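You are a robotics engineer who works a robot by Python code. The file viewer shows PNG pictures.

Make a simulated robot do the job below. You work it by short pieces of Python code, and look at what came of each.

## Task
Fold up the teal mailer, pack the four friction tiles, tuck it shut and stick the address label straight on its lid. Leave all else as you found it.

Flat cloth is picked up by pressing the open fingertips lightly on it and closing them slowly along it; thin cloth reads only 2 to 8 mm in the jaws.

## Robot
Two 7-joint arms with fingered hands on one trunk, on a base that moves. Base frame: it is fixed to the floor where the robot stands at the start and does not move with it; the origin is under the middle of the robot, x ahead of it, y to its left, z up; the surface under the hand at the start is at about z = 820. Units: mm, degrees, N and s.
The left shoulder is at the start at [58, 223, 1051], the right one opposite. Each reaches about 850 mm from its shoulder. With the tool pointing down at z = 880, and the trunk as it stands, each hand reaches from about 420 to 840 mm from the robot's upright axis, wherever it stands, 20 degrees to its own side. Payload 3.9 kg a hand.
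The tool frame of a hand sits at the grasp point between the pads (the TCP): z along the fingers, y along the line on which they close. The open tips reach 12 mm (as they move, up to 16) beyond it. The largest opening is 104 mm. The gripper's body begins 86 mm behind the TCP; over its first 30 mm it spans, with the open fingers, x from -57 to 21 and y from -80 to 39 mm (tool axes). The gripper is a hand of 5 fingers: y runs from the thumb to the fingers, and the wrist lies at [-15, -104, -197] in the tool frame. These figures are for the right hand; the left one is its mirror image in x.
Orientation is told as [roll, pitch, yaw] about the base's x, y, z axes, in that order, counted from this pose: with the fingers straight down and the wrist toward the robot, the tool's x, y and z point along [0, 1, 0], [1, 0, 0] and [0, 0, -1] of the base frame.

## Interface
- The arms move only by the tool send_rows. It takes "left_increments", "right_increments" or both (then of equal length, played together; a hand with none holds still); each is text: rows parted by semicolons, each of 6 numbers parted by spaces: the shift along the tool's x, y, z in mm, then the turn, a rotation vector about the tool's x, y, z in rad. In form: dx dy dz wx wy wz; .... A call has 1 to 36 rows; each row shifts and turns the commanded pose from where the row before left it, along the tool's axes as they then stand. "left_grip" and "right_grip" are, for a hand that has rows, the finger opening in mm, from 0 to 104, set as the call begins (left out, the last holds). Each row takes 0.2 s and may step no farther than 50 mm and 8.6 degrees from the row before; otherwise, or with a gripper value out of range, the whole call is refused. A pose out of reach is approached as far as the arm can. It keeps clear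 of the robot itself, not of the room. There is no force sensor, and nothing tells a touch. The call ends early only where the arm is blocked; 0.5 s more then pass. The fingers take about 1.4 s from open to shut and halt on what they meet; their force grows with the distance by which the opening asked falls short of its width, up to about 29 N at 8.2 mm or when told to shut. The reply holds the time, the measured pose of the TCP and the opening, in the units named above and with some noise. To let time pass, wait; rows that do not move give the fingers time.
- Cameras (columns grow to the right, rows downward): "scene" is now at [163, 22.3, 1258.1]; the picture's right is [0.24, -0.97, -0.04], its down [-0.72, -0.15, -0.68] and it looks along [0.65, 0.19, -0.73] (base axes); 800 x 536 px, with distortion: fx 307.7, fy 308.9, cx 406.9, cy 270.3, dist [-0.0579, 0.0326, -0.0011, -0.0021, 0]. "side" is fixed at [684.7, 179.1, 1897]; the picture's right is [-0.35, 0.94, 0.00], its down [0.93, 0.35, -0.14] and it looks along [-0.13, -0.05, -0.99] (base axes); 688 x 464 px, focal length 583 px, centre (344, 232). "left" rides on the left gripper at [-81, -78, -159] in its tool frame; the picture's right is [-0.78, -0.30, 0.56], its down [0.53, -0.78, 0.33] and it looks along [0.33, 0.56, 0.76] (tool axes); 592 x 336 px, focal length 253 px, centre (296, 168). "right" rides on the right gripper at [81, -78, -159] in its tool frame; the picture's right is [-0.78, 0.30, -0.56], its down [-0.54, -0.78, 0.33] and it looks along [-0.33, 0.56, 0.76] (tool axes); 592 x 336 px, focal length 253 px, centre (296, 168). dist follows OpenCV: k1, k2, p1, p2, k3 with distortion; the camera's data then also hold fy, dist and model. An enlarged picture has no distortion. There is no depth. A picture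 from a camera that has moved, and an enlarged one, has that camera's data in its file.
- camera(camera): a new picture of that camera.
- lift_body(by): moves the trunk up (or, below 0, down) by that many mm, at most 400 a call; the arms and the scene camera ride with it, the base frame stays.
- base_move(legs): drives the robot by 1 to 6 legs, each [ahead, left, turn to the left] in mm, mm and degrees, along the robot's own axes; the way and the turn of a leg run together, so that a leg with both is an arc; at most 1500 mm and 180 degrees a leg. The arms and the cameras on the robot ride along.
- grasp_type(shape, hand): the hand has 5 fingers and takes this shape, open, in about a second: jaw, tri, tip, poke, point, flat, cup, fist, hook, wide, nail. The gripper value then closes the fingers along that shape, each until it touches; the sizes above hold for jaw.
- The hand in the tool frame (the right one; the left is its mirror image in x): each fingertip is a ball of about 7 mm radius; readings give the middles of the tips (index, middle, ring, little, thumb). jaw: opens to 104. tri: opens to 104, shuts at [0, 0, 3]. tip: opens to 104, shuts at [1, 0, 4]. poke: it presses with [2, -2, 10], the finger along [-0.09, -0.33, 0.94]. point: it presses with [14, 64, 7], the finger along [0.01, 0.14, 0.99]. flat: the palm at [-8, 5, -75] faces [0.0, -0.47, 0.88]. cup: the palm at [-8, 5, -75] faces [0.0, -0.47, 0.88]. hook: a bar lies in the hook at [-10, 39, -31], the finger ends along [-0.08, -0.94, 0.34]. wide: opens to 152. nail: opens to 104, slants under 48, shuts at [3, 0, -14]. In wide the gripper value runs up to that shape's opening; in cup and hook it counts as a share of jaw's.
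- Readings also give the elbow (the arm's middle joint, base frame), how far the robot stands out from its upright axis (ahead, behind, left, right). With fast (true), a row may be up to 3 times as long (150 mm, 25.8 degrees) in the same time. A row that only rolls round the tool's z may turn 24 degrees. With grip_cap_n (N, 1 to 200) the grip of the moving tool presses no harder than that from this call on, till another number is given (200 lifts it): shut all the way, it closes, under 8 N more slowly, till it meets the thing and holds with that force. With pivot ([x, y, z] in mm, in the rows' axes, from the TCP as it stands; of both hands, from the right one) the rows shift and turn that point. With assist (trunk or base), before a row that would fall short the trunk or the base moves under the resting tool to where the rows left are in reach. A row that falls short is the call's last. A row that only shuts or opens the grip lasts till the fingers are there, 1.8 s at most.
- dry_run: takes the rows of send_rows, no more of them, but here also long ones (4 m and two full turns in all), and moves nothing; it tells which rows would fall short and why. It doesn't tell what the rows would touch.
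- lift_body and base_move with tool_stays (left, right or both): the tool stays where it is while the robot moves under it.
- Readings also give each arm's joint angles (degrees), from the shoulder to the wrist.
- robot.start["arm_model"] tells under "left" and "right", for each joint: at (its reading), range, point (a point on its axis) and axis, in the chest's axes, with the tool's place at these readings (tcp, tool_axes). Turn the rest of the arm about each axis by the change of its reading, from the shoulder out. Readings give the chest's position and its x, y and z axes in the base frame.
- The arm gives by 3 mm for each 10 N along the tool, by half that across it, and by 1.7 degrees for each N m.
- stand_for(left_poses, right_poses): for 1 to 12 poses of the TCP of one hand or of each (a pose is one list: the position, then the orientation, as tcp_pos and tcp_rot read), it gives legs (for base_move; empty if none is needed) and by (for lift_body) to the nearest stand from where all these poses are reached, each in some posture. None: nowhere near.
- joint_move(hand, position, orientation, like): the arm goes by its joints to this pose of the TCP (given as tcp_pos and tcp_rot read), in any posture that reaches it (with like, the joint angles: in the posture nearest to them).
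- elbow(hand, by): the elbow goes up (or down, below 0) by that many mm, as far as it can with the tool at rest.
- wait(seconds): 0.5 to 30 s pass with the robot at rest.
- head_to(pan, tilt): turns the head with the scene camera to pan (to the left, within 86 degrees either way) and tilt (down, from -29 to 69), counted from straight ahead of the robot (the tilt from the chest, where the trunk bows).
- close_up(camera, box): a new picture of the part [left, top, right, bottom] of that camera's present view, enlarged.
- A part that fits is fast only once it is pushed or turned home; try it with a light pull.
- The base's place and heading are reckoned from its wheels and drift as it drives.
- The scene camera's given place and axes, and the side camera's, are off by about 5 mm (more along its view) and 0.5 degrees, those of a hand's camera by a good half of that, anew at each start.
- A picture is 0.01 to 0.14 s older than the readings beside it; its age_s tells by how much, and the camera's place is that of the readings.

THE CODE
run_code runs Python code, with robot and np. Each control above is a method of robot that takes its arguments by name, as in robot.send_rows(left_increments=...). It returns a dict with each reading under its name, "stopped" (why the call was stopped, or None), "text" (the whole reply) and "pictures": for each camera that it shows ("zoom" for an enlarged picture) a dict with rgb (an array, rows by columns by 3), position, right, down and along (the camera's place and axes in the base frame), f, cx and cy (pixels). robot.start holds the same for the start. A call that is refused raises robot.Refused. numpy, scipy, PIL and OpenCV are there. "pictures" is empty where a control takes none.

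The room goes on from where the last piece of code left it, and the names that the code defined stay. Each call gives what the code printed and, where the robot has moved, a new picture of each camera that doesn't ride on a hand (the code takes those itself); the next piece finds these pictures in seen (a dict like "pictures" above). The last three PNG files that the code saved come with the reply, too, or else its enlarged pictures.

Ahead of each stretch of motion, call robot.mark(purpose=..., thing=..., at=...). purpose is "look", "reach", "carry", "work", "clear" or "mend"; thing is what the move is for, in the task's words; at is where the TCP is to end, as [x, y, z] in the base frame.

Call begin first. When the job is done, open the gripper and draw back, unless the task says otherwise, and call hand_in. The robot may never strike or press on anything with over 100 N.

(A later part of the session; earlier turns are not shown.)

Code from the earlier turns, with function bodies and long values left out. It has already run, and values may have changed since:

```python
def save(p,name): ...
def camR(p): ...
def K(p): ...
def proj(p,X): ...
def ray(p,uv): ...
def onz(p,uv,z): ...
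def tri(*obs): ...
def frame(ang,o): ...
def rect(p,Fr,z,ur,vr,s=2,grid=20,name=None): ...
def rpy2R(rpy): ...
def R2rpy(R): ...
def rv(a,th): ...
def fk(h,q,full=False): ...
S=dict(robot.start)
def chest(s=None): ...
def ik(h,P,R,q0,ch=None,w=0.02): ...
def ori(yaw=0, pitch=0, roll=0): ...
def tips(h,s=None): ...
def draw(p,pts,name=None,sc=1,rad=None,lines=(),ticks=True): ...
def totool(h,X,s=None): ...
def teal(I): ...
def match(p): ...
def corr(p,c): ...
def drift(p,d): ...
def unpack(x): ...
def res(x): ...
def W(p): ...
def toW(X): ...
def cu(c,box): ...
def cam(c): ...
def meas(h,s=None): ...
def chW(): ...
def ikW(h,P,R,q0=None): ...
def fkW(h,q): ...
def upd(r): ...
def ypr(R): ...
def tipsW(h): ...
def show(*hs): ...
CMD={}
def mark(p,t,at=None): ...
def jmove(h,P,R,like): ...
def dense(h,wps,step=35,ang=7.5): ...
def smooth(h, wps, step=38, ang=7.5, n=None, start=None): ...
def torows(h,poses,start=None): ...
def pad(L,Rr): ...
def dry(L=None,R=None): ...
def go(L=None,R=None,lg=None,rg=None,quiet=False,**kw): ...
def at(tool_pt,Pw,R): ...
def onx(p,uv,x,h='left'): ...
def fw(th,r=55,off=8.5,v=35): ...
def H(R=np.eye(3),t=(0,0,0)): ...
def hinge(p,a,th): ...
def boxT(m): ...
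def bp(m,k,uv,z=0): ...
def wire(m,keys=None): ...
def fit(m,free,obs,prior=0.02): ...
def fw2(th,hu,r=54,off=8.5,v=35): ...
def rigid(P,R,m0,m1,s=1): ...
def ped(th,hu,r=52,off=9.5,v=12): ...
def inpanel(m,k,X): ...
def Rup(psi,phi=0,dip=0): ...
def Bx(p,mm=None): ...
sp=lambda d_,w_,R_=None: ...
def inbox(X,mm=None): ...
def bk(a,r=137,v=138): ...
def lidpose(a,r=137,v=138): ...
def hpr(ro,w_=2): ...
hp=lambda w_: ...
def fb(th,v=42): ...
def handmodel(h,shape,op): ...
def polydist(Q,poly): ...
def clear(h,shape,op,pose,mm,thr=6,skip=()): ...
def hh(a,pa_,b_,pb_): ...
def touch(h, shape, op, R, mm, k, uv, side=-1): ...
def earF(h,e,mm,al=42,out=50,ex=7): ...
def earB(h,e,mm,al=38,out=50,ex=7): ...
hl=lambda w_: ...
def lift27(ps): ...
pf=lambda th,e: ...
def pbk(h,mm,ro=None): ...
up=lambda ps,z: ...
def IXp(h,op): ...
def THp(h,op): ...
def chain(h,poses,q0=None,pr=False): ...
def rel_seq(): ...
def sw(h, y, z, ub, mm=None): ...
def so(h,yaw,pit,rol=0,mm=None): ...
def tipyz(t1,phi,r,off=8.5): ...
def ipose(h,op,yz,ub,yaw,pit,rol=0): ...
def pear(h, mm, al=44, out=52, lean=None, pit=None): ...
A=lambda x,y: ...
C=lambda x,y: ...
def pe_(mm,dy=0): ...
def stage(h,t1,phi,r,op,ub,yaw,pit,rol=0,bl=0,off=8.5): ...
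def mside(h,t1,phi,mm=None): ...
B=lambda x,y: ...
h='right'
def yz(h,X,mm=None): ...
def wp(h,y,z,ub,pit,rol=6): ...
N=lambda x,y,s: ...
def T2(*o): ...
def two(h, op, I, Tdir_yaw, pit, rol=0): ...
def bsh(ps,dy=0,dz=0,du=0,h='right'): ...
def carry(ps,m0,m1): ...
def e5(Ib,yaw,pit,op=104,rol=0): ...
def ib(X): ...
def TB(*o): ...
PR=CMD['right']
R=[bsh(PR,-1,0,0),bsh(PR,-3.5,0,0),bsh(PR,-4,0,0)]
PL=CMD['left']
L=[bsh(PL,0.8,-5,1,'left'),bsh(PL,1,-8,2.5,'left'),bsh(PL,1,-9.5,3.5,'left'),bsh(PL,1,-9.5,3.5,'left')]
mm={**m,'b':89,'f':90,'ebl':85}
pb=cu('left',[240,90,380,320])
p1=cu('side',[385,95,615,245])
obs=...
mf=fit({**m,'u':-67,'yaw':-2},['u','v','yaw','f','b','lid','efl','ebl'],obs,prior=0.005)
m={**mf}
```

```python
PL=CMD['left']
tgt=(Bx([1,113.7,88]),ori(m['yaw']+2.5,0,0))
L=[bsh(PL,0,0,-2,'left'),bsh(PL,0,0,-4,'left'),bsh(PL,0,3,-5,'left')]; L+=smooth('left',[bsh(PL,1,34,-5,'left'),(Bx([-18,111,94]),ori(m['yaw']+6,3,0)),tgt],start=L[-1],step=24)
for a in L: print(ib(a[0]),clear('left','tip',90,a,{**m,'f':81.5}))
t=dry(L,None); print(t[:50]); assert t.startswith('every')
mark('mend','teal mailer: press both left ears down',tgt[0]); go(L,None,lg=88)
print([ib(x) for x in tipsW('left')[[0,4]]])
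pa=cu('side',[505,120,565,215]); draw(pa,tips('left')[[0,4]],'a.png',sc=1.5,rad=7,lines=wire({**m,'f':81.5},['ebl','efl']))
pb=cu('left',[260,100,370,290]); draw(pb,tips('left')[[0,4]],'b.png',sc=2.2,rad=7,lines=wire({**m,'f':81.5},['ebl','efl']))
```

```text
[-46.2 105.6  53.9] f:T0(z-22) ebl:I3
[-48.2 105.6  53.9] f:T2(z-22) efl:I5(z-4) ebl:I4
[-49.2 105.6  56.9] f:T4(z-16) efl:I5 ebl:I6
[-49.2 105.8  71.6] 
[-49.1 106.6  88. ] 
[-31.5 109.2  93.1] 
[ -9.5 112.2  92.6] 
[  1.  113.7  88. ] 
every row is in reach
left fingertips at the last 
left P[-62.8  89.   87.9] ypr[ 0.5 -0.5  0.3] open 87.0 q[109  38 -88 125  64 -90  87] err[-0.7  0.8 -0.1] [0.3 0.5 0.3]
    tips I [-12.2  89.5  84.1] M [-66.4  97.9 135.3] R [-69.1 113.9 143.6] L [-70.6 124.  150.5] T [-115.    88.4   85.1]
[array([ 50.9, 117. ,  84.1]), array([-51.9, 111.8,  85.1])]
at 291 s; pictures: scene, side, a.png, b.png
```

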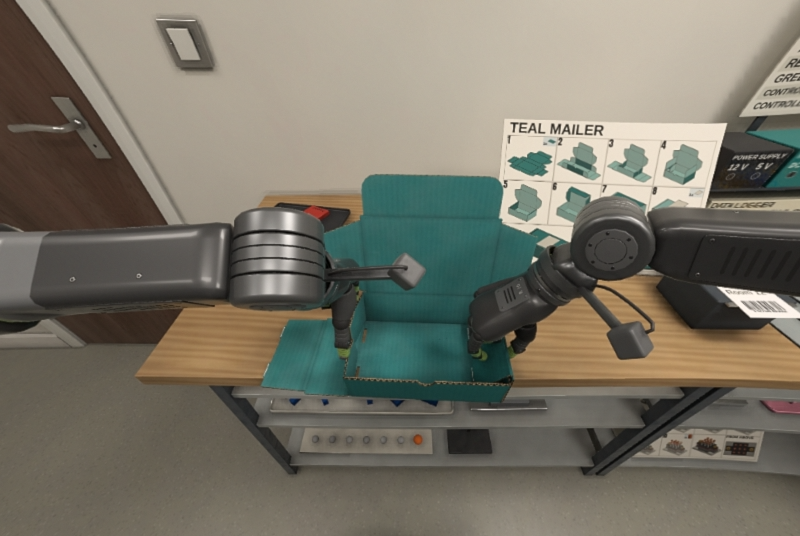

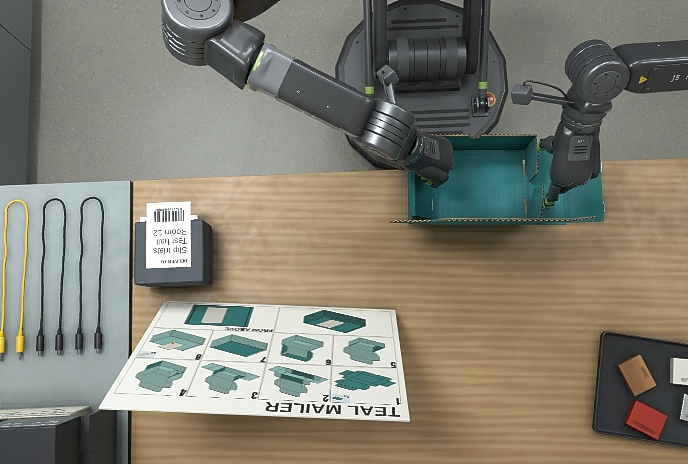

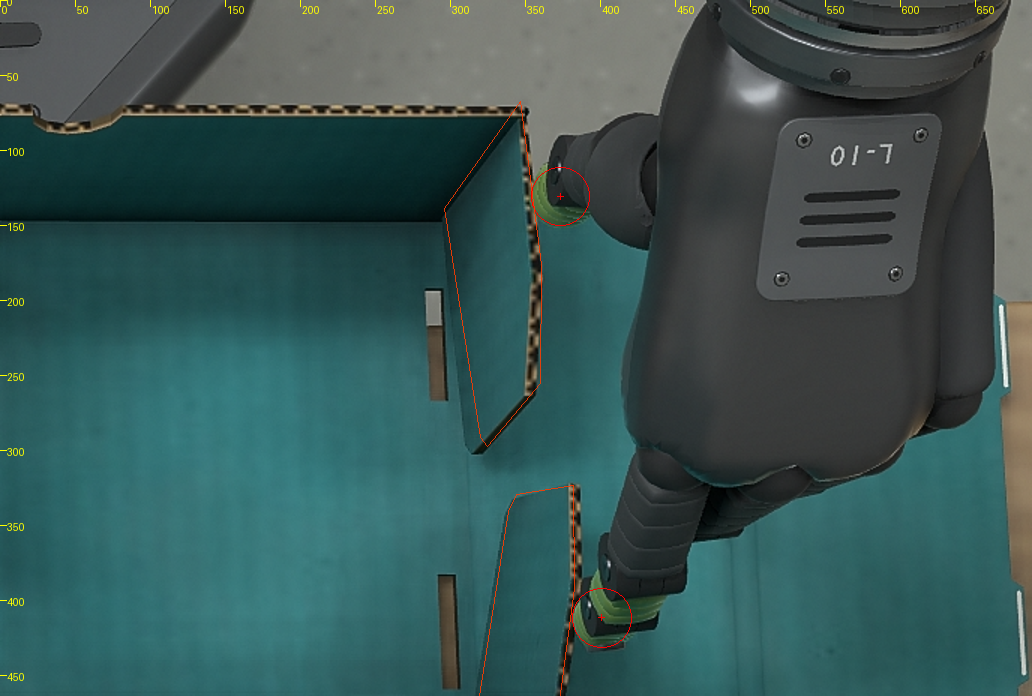

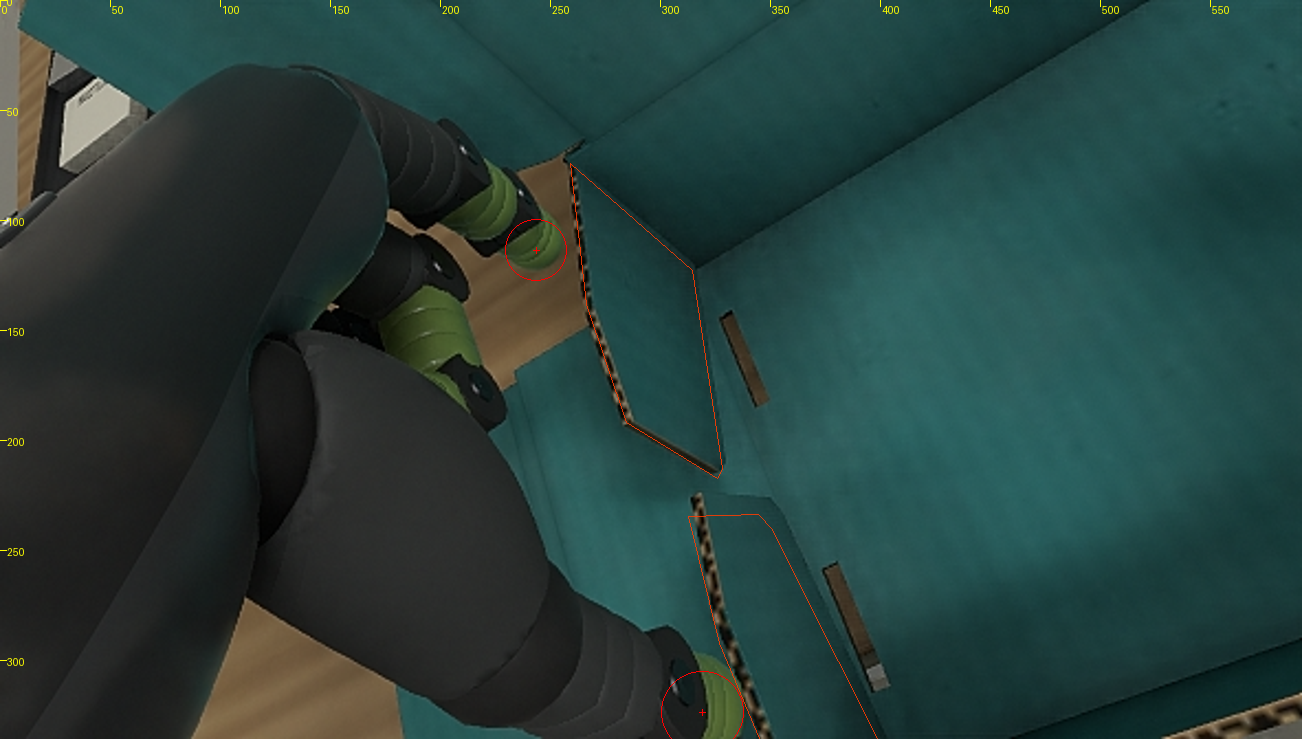

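```python
print('F tiptop',TB((pa,N(531,393,1.5)),(pb,N(697,496,2.2))))
print('F corner',TB((pa,N(537,270,1.5)),(pb,N(722,628,2.2))))
print('B tiptop',TB((pa,N(574,487,1.5)),(pb,N(627,422,2.2))))
print('B corner',TB((pa,N(577,605,1.5)),(pb,N(588,305,2.2))))
print('index',TB((pa,N(603,619,1.5)),(pb,N(536,240,2.2))),'thumb',TB((pa,N(561,196,1.5)),(pb,N(704,698,2.2))))
print('F root',ib(toW(onz(pa,N(524,112,1.5),820.3+67))))
```

```text
F tiptop (array([ -9.4, 110.2,  60.6]), [0.6, 0.6])
F corner (array([-37.7, 110.1,  70.3]), [0.3, 0.3])
B tiptop (array([ 13.8, 120.5,  59.6]), [0.2, 0.2])
B corner (array([ 43.8, 118.5,  63.6]), [0.0, 0.0])
index (array([ 51.7, 115.8,  86.4]), [0.7, 0.7]) thumb (array([-50.6, 109.8,  88.7]), [0.8, 0.8])
F root [-78.5 110.2  67. ]
at 291 s; pictures: none, as the robot has not moved
```

```python
PL=CMD['left']
L=[bsh(PL,0,-3,0.7,'left'),bsh(PL,0,-5.5,1,'left'),bsh(PL,0,-11,1,'left'),bsh(PL,0,-16.5,0.5,'left')]
mark('work','teal mailer: press both left ears down',L[-1][0]); go(L,None,lg=74,grip_cap_n=2)
print([ib(x) for x in tipsW('left')[[0,4]]])
mm={**m,'f':89,'b':89}
p1=cu('side',[385,95,615,245]);draw(p1,tips('left')[[0,4]],'a.png',sc=1.5,rad=7,lines=wire(mm,['l3','base','f','ebl','b','lid']))
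pb=cu('left',[260,100,370,290]); draw(pb,tips('left')[[0,4]],'b.png',sc=2,rad=7,lines=wire(mm,['ebl','efl']))
```

```text
left P[-64.   89.1  78.1] ypr[ 0.5  0.3 -0.1] open 71.6 q[107  38 -90 125  61 -89  88] err[-2.4  0.9  6.6] [-0.1 -0.3  0.3]
    tips I [-22.2  89.5  74.4] M [-68.2  98.3 125.4] R [-71.  114.3 133.5] L [-72.  125.3 138.8] T [-108.7   88.4   74.9]
[array([ 40.9, 116.6,  74.4]), array([-45.5, 112. ,  74.9])]
at 292 s; pictures: scene, side, a.png, b.png
```

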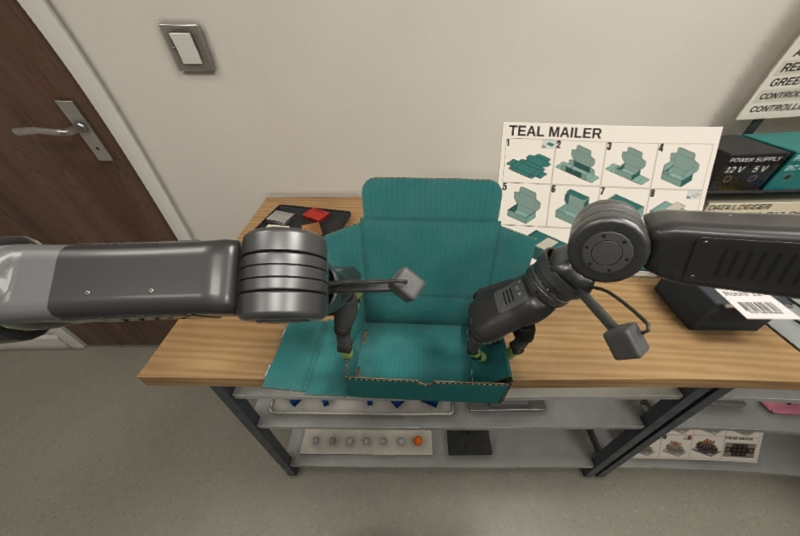

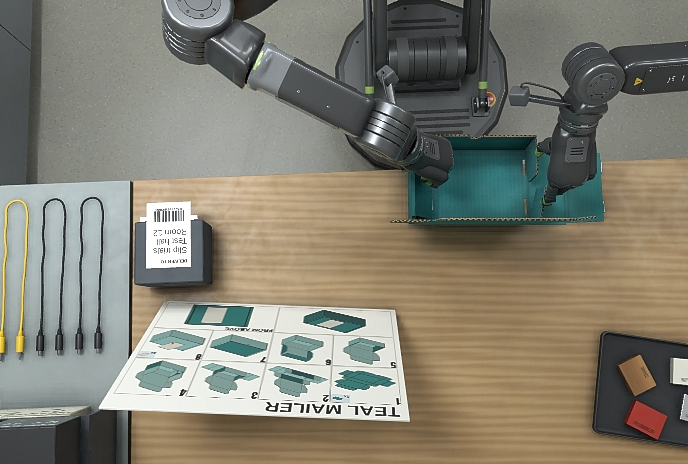

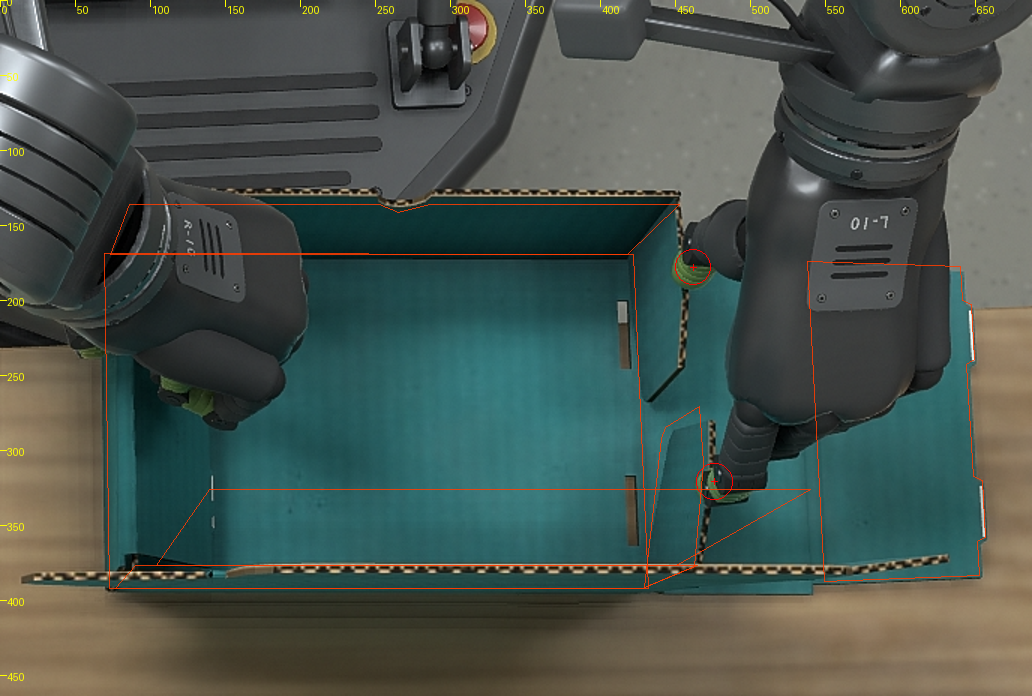

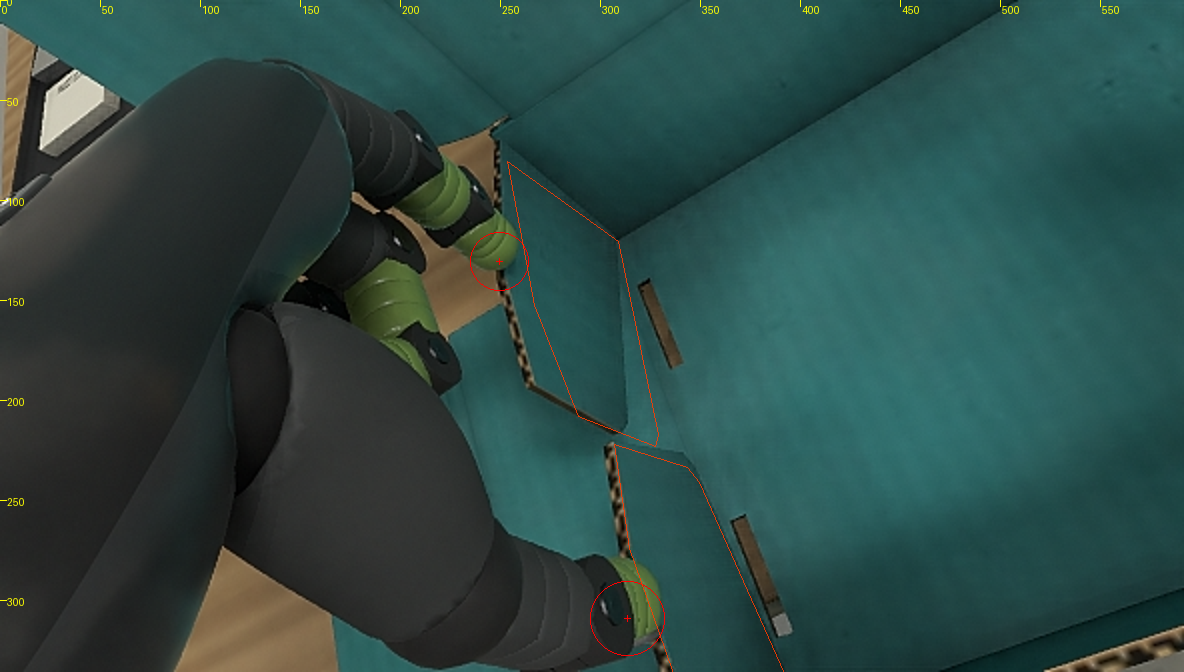

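```python
PL=CMD['left']
L=[bsh(PL,0,0,0.5,'left'),bsh(PL,-0.3,-0.5,0,'left'),bsh(PL,-0.3,-1,0,'left')]
go(L,None,lg=58,grip_cap_n=5)
print([ib(x) for x in tipsW('left')[[0,4]]])
p1=cu('side',[385,95,615,245]);draw(p1,tips('left')[[0,4]],'a.png',sc=1.5,rad=7,lines=wire(mm,['l3','base','f','ebl','b','lid']))
pb=cu('left',[260,100,370,290]); draw(pb,tips('left')[[0,4]],'b.png',sc=2,rad=7,lines=wire(mm,['ebl','efl']))
```

```text
left P[-64.6  86.5  73.6] ypr[ 0.3 -0.2  0.1] open 50.7 q[107  38 -90 125  61 -89  88] err[-3.  -1.3  3.1] [0.1 0.2 0.1]
    tips I [-34.6  86.1  69.4] M [-68.7  95.4 126.7] R [-71.5 111.2 132.6] L [-72.9 122.1 139.1] T [-99.   85.9  70.4]
[array([ 28.6, 112.7,  69.4]), array([-35.8, 110. ,  70.4])]
at 294 s; pictures: scene, side, a.png, b.png
```

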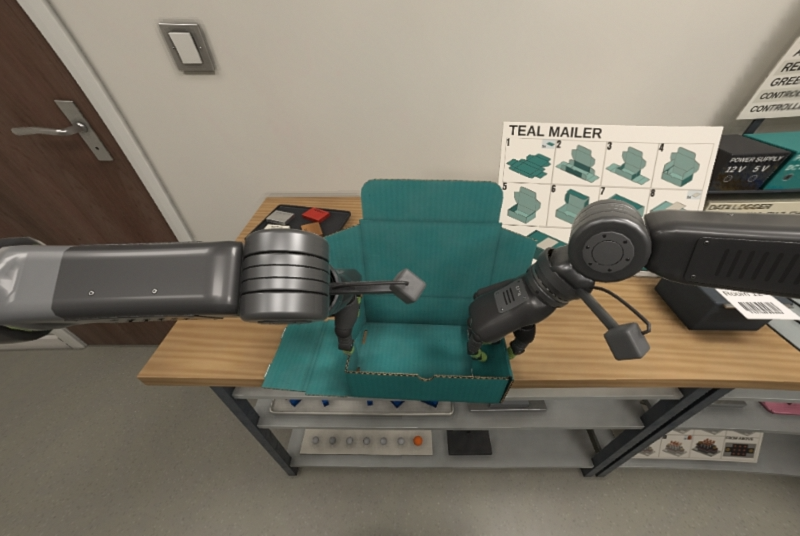

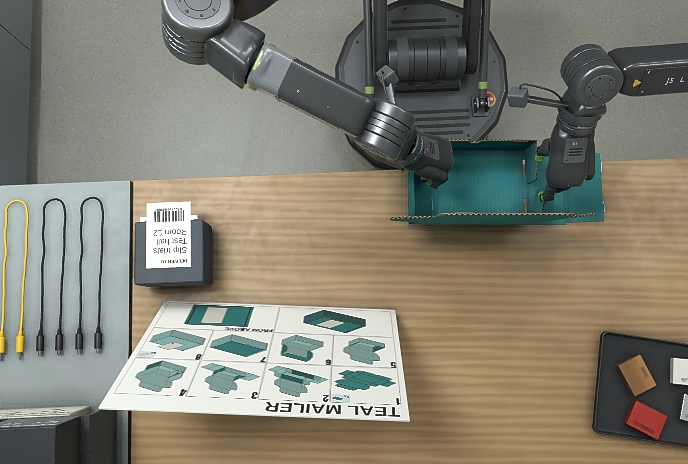

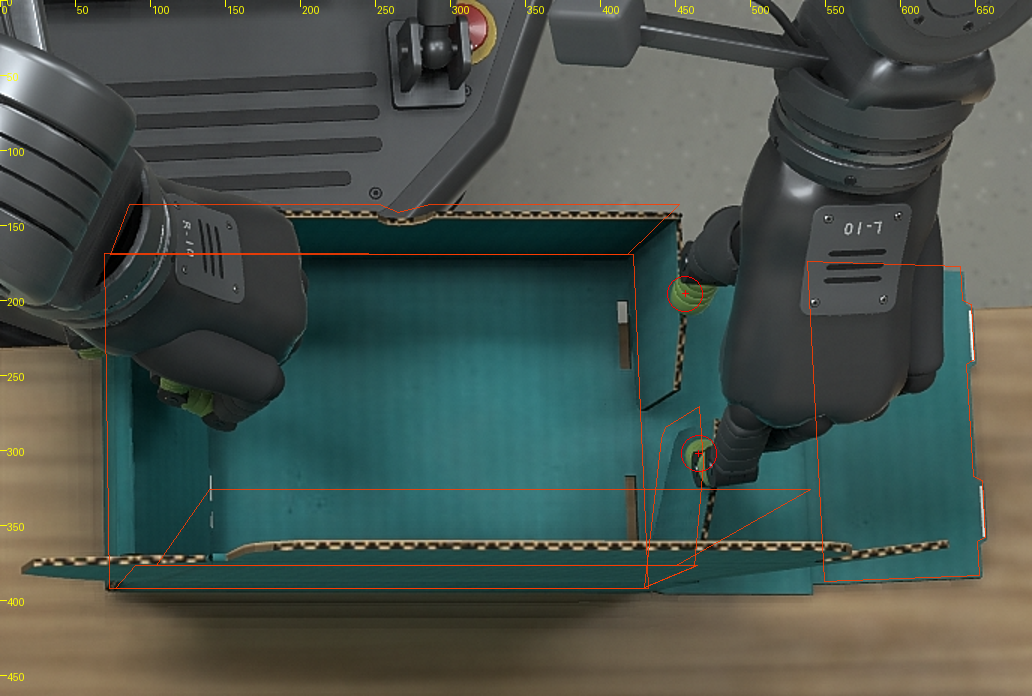

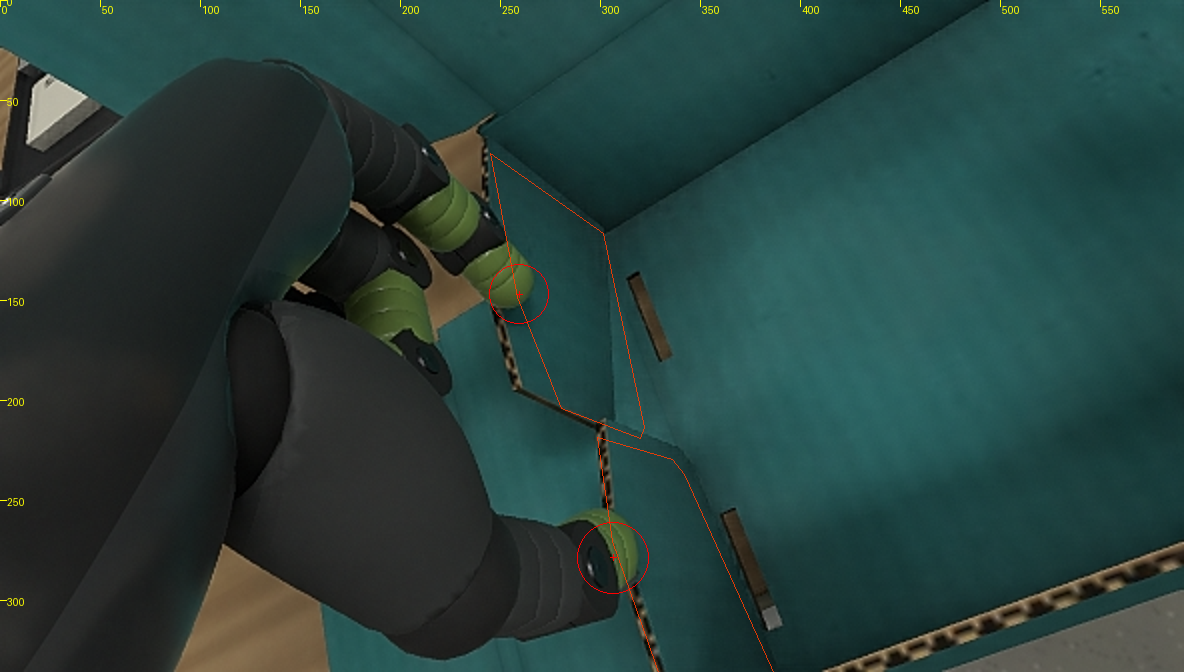

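```python
obs=[(p1,'r1',(73,-112.5),N(108,590,1.5)),(p1,'l3',(66.5,251.5,1),N(982,577,1.5)),(p1,'l3',(-66.5,251.5,1),N(961,268,1.5)),(p1,'l1',(73,180.5,1),N(813,594,1.5)),(p1,'f',(-139,110),N(680,215,1.5)),(p1,'efl',(-79,178),N(645,409,1.5)),(p1,'ebl',(121,178),N(717,421,1.5)),(p1,'wr',(252,-160),N(26,568,1.5)),(p1,'t',(340,-79),N(275,545,1.5)),
(pb,'efl',(-121,178),N(601,428,2)),(pb,'ebl',(79,178),N(606,428,2)),(pb,'ebl',(121,178),N(516,389,2)),(pb,'base',(71,109,1),N(604,233,2)),(pb,'ebl',(137,110),N(485,138,2))]
mf=fit({**m,'f':92,'b':84},['u','v','yaw','f','b','lid','efl','ebl'],obs,prior=0.005)
draw(pb,tips('left')[[0,4]],'b.png',sc=2,rad=7,lines=wire(mf,['ebl','efl']))
print('B tiptop',TB((p1,N(717,421,1.5)),(pb,N(516,389,2))))
```

```text
{'u': -67.4, 'v': -25.7, 'yaw': -2.4, 'f': 92.0, 'b': 83.0, 'lid': 1.4, 'efl': 87.0, 'ebl': 76.1} res [ 0.6  0.9  0.3  1.   0.3  0.5  1.4  2.2 11.6  0.3  1.5  1.1  2.3  1.5]
B tiptop (array([ 12.7, 125.6,  58.4]), [1.1, 1.1])
at 294 s; pictures: b.png
```

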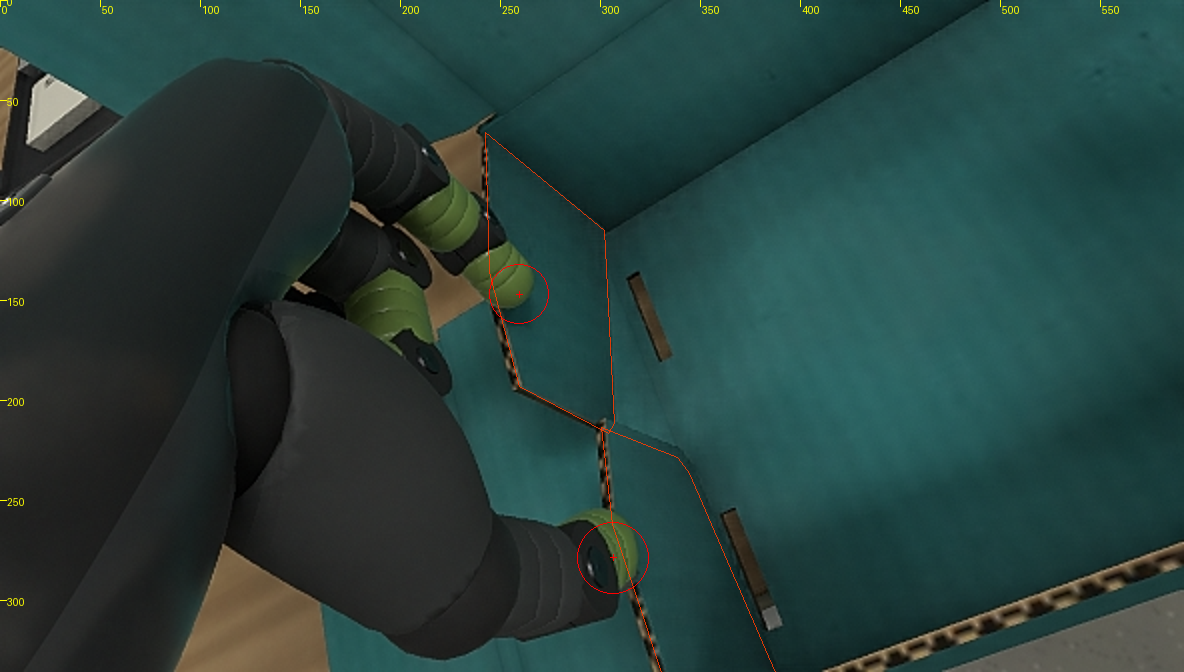

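```python
m={**mf,'b':80.8,'ebl':77,'f':85}
PL=CMD['left']
tgt=at(IXp('left',66),Bx([47,120,85]),ori(m['yaw']+6,-5,0))
L=[bsh(PL,0,3,0,'left'),bsh(PL,0,9,0,'left')]; L+=smooth('left',[tgt],start=L[-1],n=2)
mark('mend','teal mailer: press the back left ear down',tgt[0]); go(L,None,lg=66)
print([ib(x) for x in tipsW('left')[[0,4]]])
pa=cu('side',[505,125,565,225]); draw(pa,tips('left')[[0,4]],'a.png',sc=1.5,rad=7,lines=wire(m,['ebl','efl']))
pb=cu('left',[260,100,370,290]); draw(pb,tips('left')[[0,4]],'b.png',sc=2.2,rad=7,lines=wire(m,['ebl','efl']))
```

```text
left P[-56.2  91.8  93.2] ypr[ 3.6 -5.   0.3] open 64.0 q[109  36 -88 120  69 -91  86] err[-1.9  1.3  1.9] [ 0.3  0.  -0. ]
    tips I [-16.8  94.4  86. ] M [-57.3 100.2 141.2] R [-60.4 116.4 149.7] L [-61.3 128.2 155.8] T [-96.9  90.   93.6]
[array([ 45.5, 122.1,  86. ]), array([-34.3, 114.4,  93.6])]
at 295 s; pictures: scene, side, a.png, b.png
```

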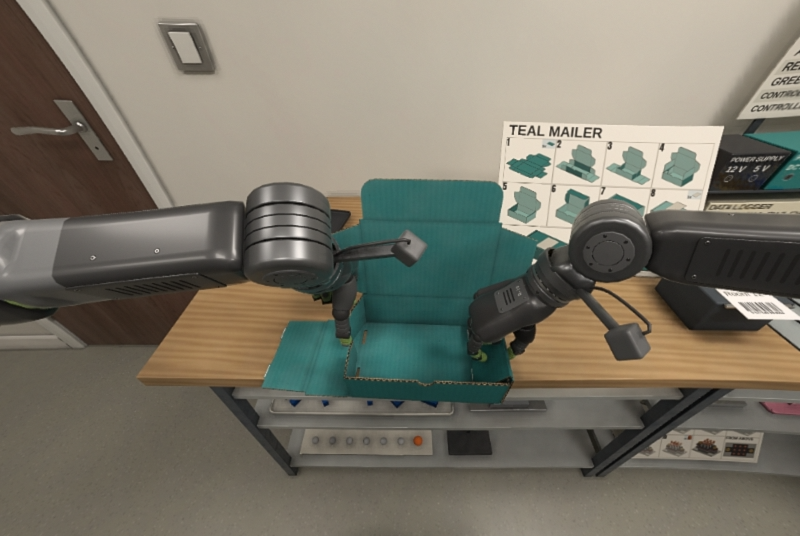

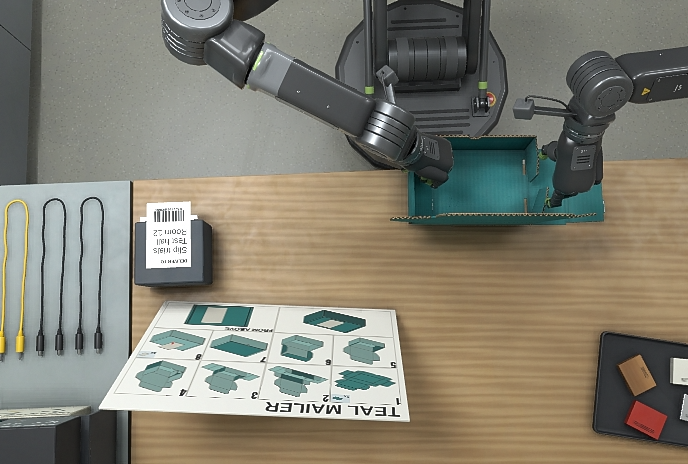

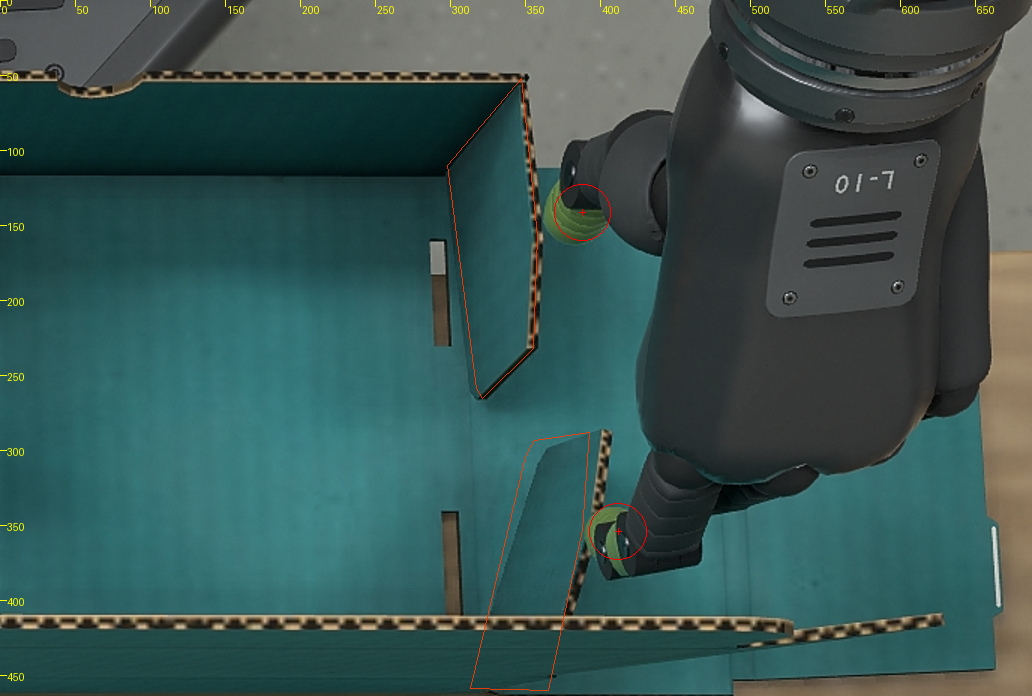

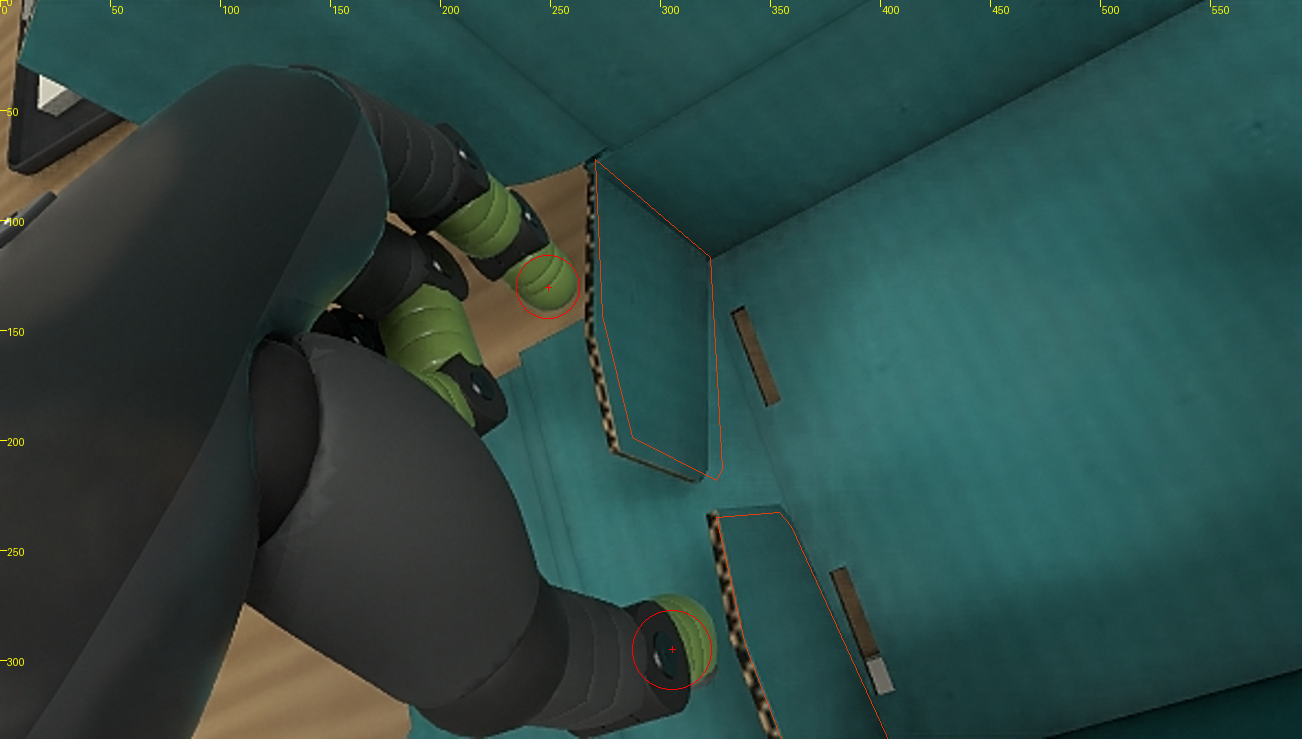

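```python
print('B tiptop',TB((pa,N(606,433,1.5)),(pb,N(615,451,2.2))))
print('index',TB((pa,N(613,531,1.5)),(pb,N(547,281,2.2))))
obs=[(pa,'ebl',(121,178),N(606,433,1.5)),(pb,'ebl',(121,178),N(615,451,2.2)),(pb,'ebl',(79,178),N(699,481,2.2)),(pb,'ebl',(137,110),N(590,166,2.2)),(pa,'ebl',(79,178),N(546,449,1.5))]
mf=fit({**m,'b':83},['b','ebl'],obs,prior=0.005)
for d in (30,36,42): print(d,ib(bp(mf,'ebl',(134.3,110+d))),ib(bp({**mf,'b':91},'ebl',(134.3,110+d))))
draw(pb,tips('left')[[0,4]],'b.png',sc=2,rad=7,lines=wire(mf,['ebl','efl']))
```

```text
B tiptop (array([ 14. , 131.1,  57.9]), [0.6, 0.6])
index (array([ 45.7, 120.3,  88.5]), [0.3, 0.3])
{'b': 82.5, 'ebl': 72.4} res [0.3 1.  1.1 1.8 1.8]
30 [ 51.8 119.1  66.5] [ 42.3 119.1  62.8]
36 [ 46.1 120.9  67.2] [ 36.6 120.9  62.7]
42 [ 40.4 122.7  68. ] [ 30.9 122.7  62.6]
at 295 s; pictures: b.png
```

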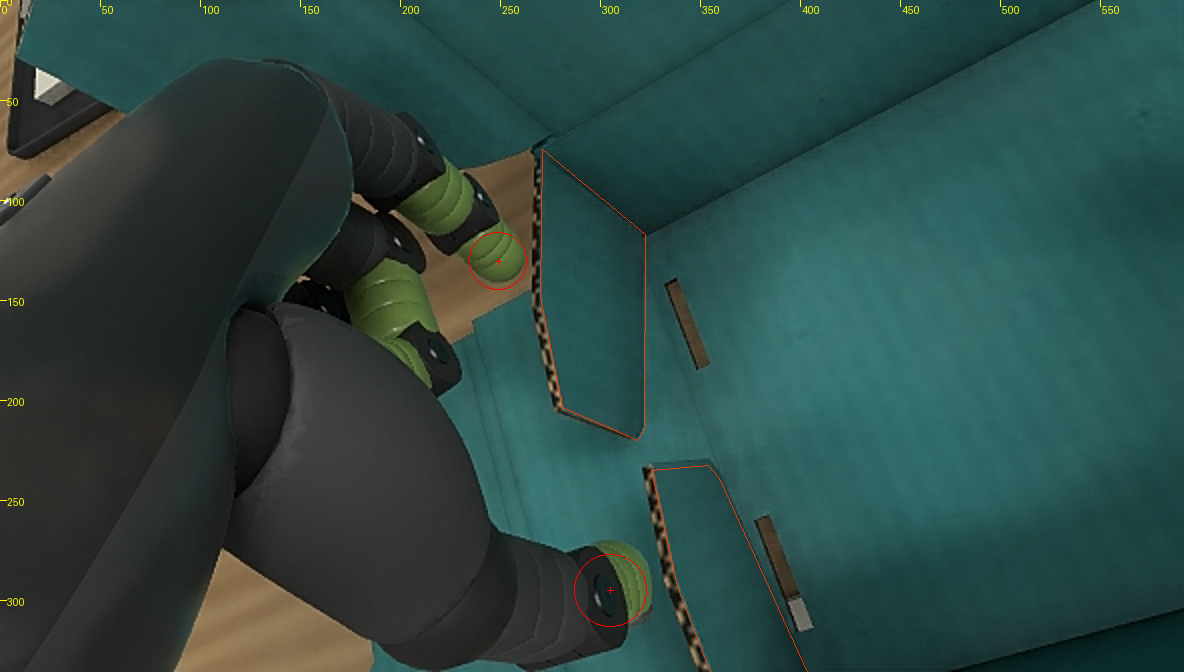

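```python
m={**mf}
I=ib(CMD['left'][0]+CMD['left'][1]@IXp('left',66)); Rl=ori(m['yaw']+9,-5,0)
ip=lambda du,dv,dz,R=Rl:at(IXp('left',66),Bx(I+[du,dv,dz]),R)
L=[ip(0.5,1.2,-8),ip(0.5,1.2,-14.5),ip(-3,1.2,-16.8),ip(-7,1.2,-18.6),ip(-10,1.2,-19.6)]
mark('work','teal mailer: press the back left ear down',L[-1][0]); go(L,None)
print([ib(x) for x in tipsW('left')[[0,4]]])
mm={**m,'b':90}
p1=cu('side',[385,95,615,245]);draw(p1,tips('left')[[0,4]],'a.png',sc=1.5,rad=7,lines=wire(mm,['l3','base','f','ebl','b','lid']))
pb=cu('left',[260,100,370,290]); draw(pb,tips('left')[[0,4]],'b.png',sc=2,rad=7,lines=wire(mm,['ebl','efl']))
```

```text
left P[-65.5  90.6  77. ] ypr[ 6.7 -3.9  0.2] open 67.5 q[107  36 -89 122  66 -93  91] err[-1.4  0.6  5.3] [ 0.3 -1.1  0.1]
    tips I [-25.2  95.1  69.9] M [-68.   98.9 124.9] R [-72.1 114.9 133.4] L [-73.7 126.6 139.4] T [-106.1   86.6   76.6]
[array([ 37.1, 122.5,  69.9]), array([-43.3, 110.6,  76.6])]
at 296 s; pictures: scene, side, a.png, b.png
```

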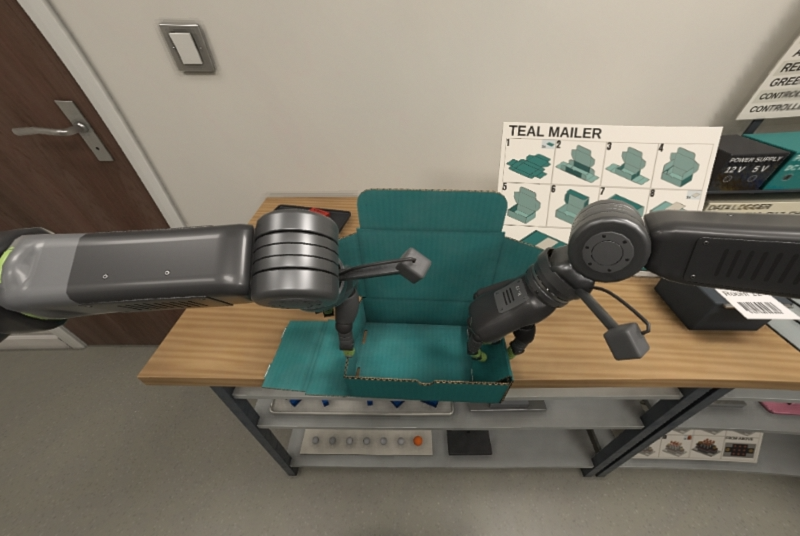

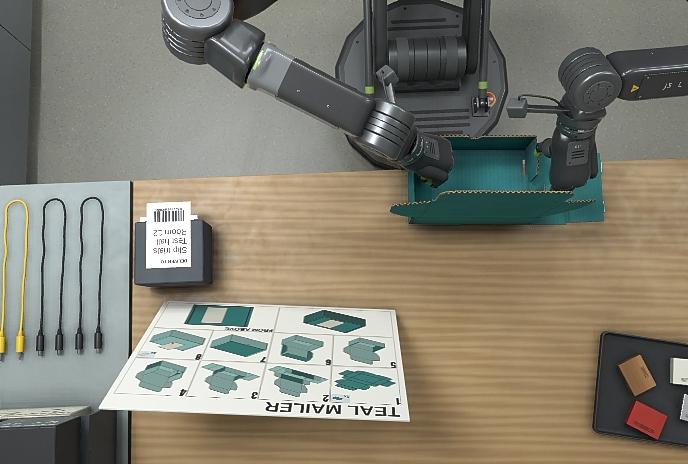

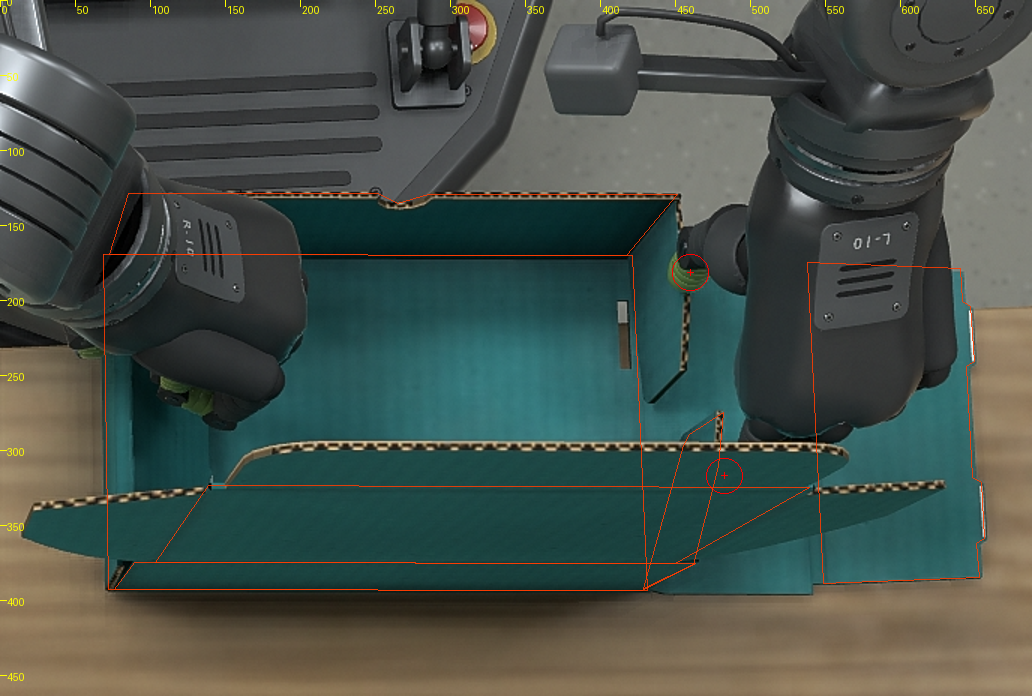

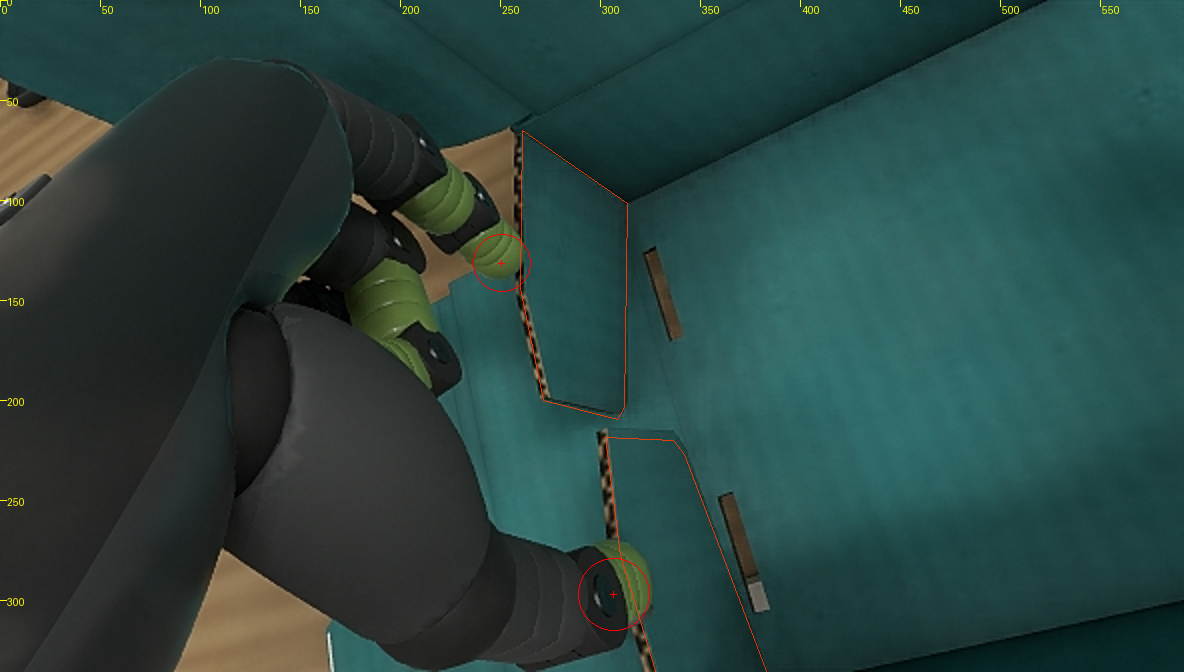

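```python
m={**m,'b':90,'f':85.3}
print(yz(h,CMD[h][0]),yz(h,meas(h)[0]))
PR=CMD['right']; y0=yz(h,PR[0])[0]
R=[bsh(PR,(-3-y0)*t,dz,0) for t,dz in ((0.4,-1),(0.85,-2),(1,-3),(1,-3.5))]
mark('work','teal mailer: press the right inner wall out against the ears',R[-1][0]); go(None,R,rg=0,grip_cap_n=29); show('left')
print([yz(h,x).round(1) for x in tipsW(h)[[0,4]]],S['right_fingertips'])
mm=mside(h,90,180)
p2=cu('scene',[440,310,580,440]);draw(p2,tips('right')[[0,4]],'b.png',sc=1.3,rad=7)
p1=cu('side',[385,95,615,245]);draw(p1,[],'a.png',sc=1.5,lines=wire(mm,['l3','base','f']))
pr=cu('right',[200,80,400,300]); draw(pr,[],'c.png',sc=1.8)
```

```text
[ -8.2  54.  -22.6] [ -9.   53.7 -21.5]
right P[ -94.9 -134.    50.9] ypr[91.  -8.8 -6.1] open 17.6 q[ 123   49 -113  116  112  -52  -35] err[-0.4  0.2  0.4] [ 0.2 -0.1  0. ]
    tips I [ -95.9 -123.3   47.2] M [ -92.6 -128.4  108.2] R [ -76.7 -130.3  117.2] L [ -66.3 -128.4  123.2] T [ -95.2 -142.8   52.9]
left P[-65.   90.5  76.7] ypr[ 6.7 -3.9  0.2] open 64.5 q[107  36 -89 122  66 -93  91] err[-0.9  0.5  5. ] [ 0.3 -1.1  0.1]
    tips I [-24.7  95.   69.6] M [-67.5  98.8 124.6] R [-71.6 114.8 133.1] L [-73.3 126.5 139.1] T [-105.6   86.5   76.3]
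[array([-13.8,  47.2, -24.4]), array([  5.6,  52.9, -22.8])] [[1.0, 11.1, 1.9], [-8.5, -3.3, -56.9], [-25.2, -6.8, -63.7], [-36.2, -6.0, -68.8], [0.3, -9.0, -0.7]]
at 298 s; pictures: scene, side, b.png, a.png, c.png
```

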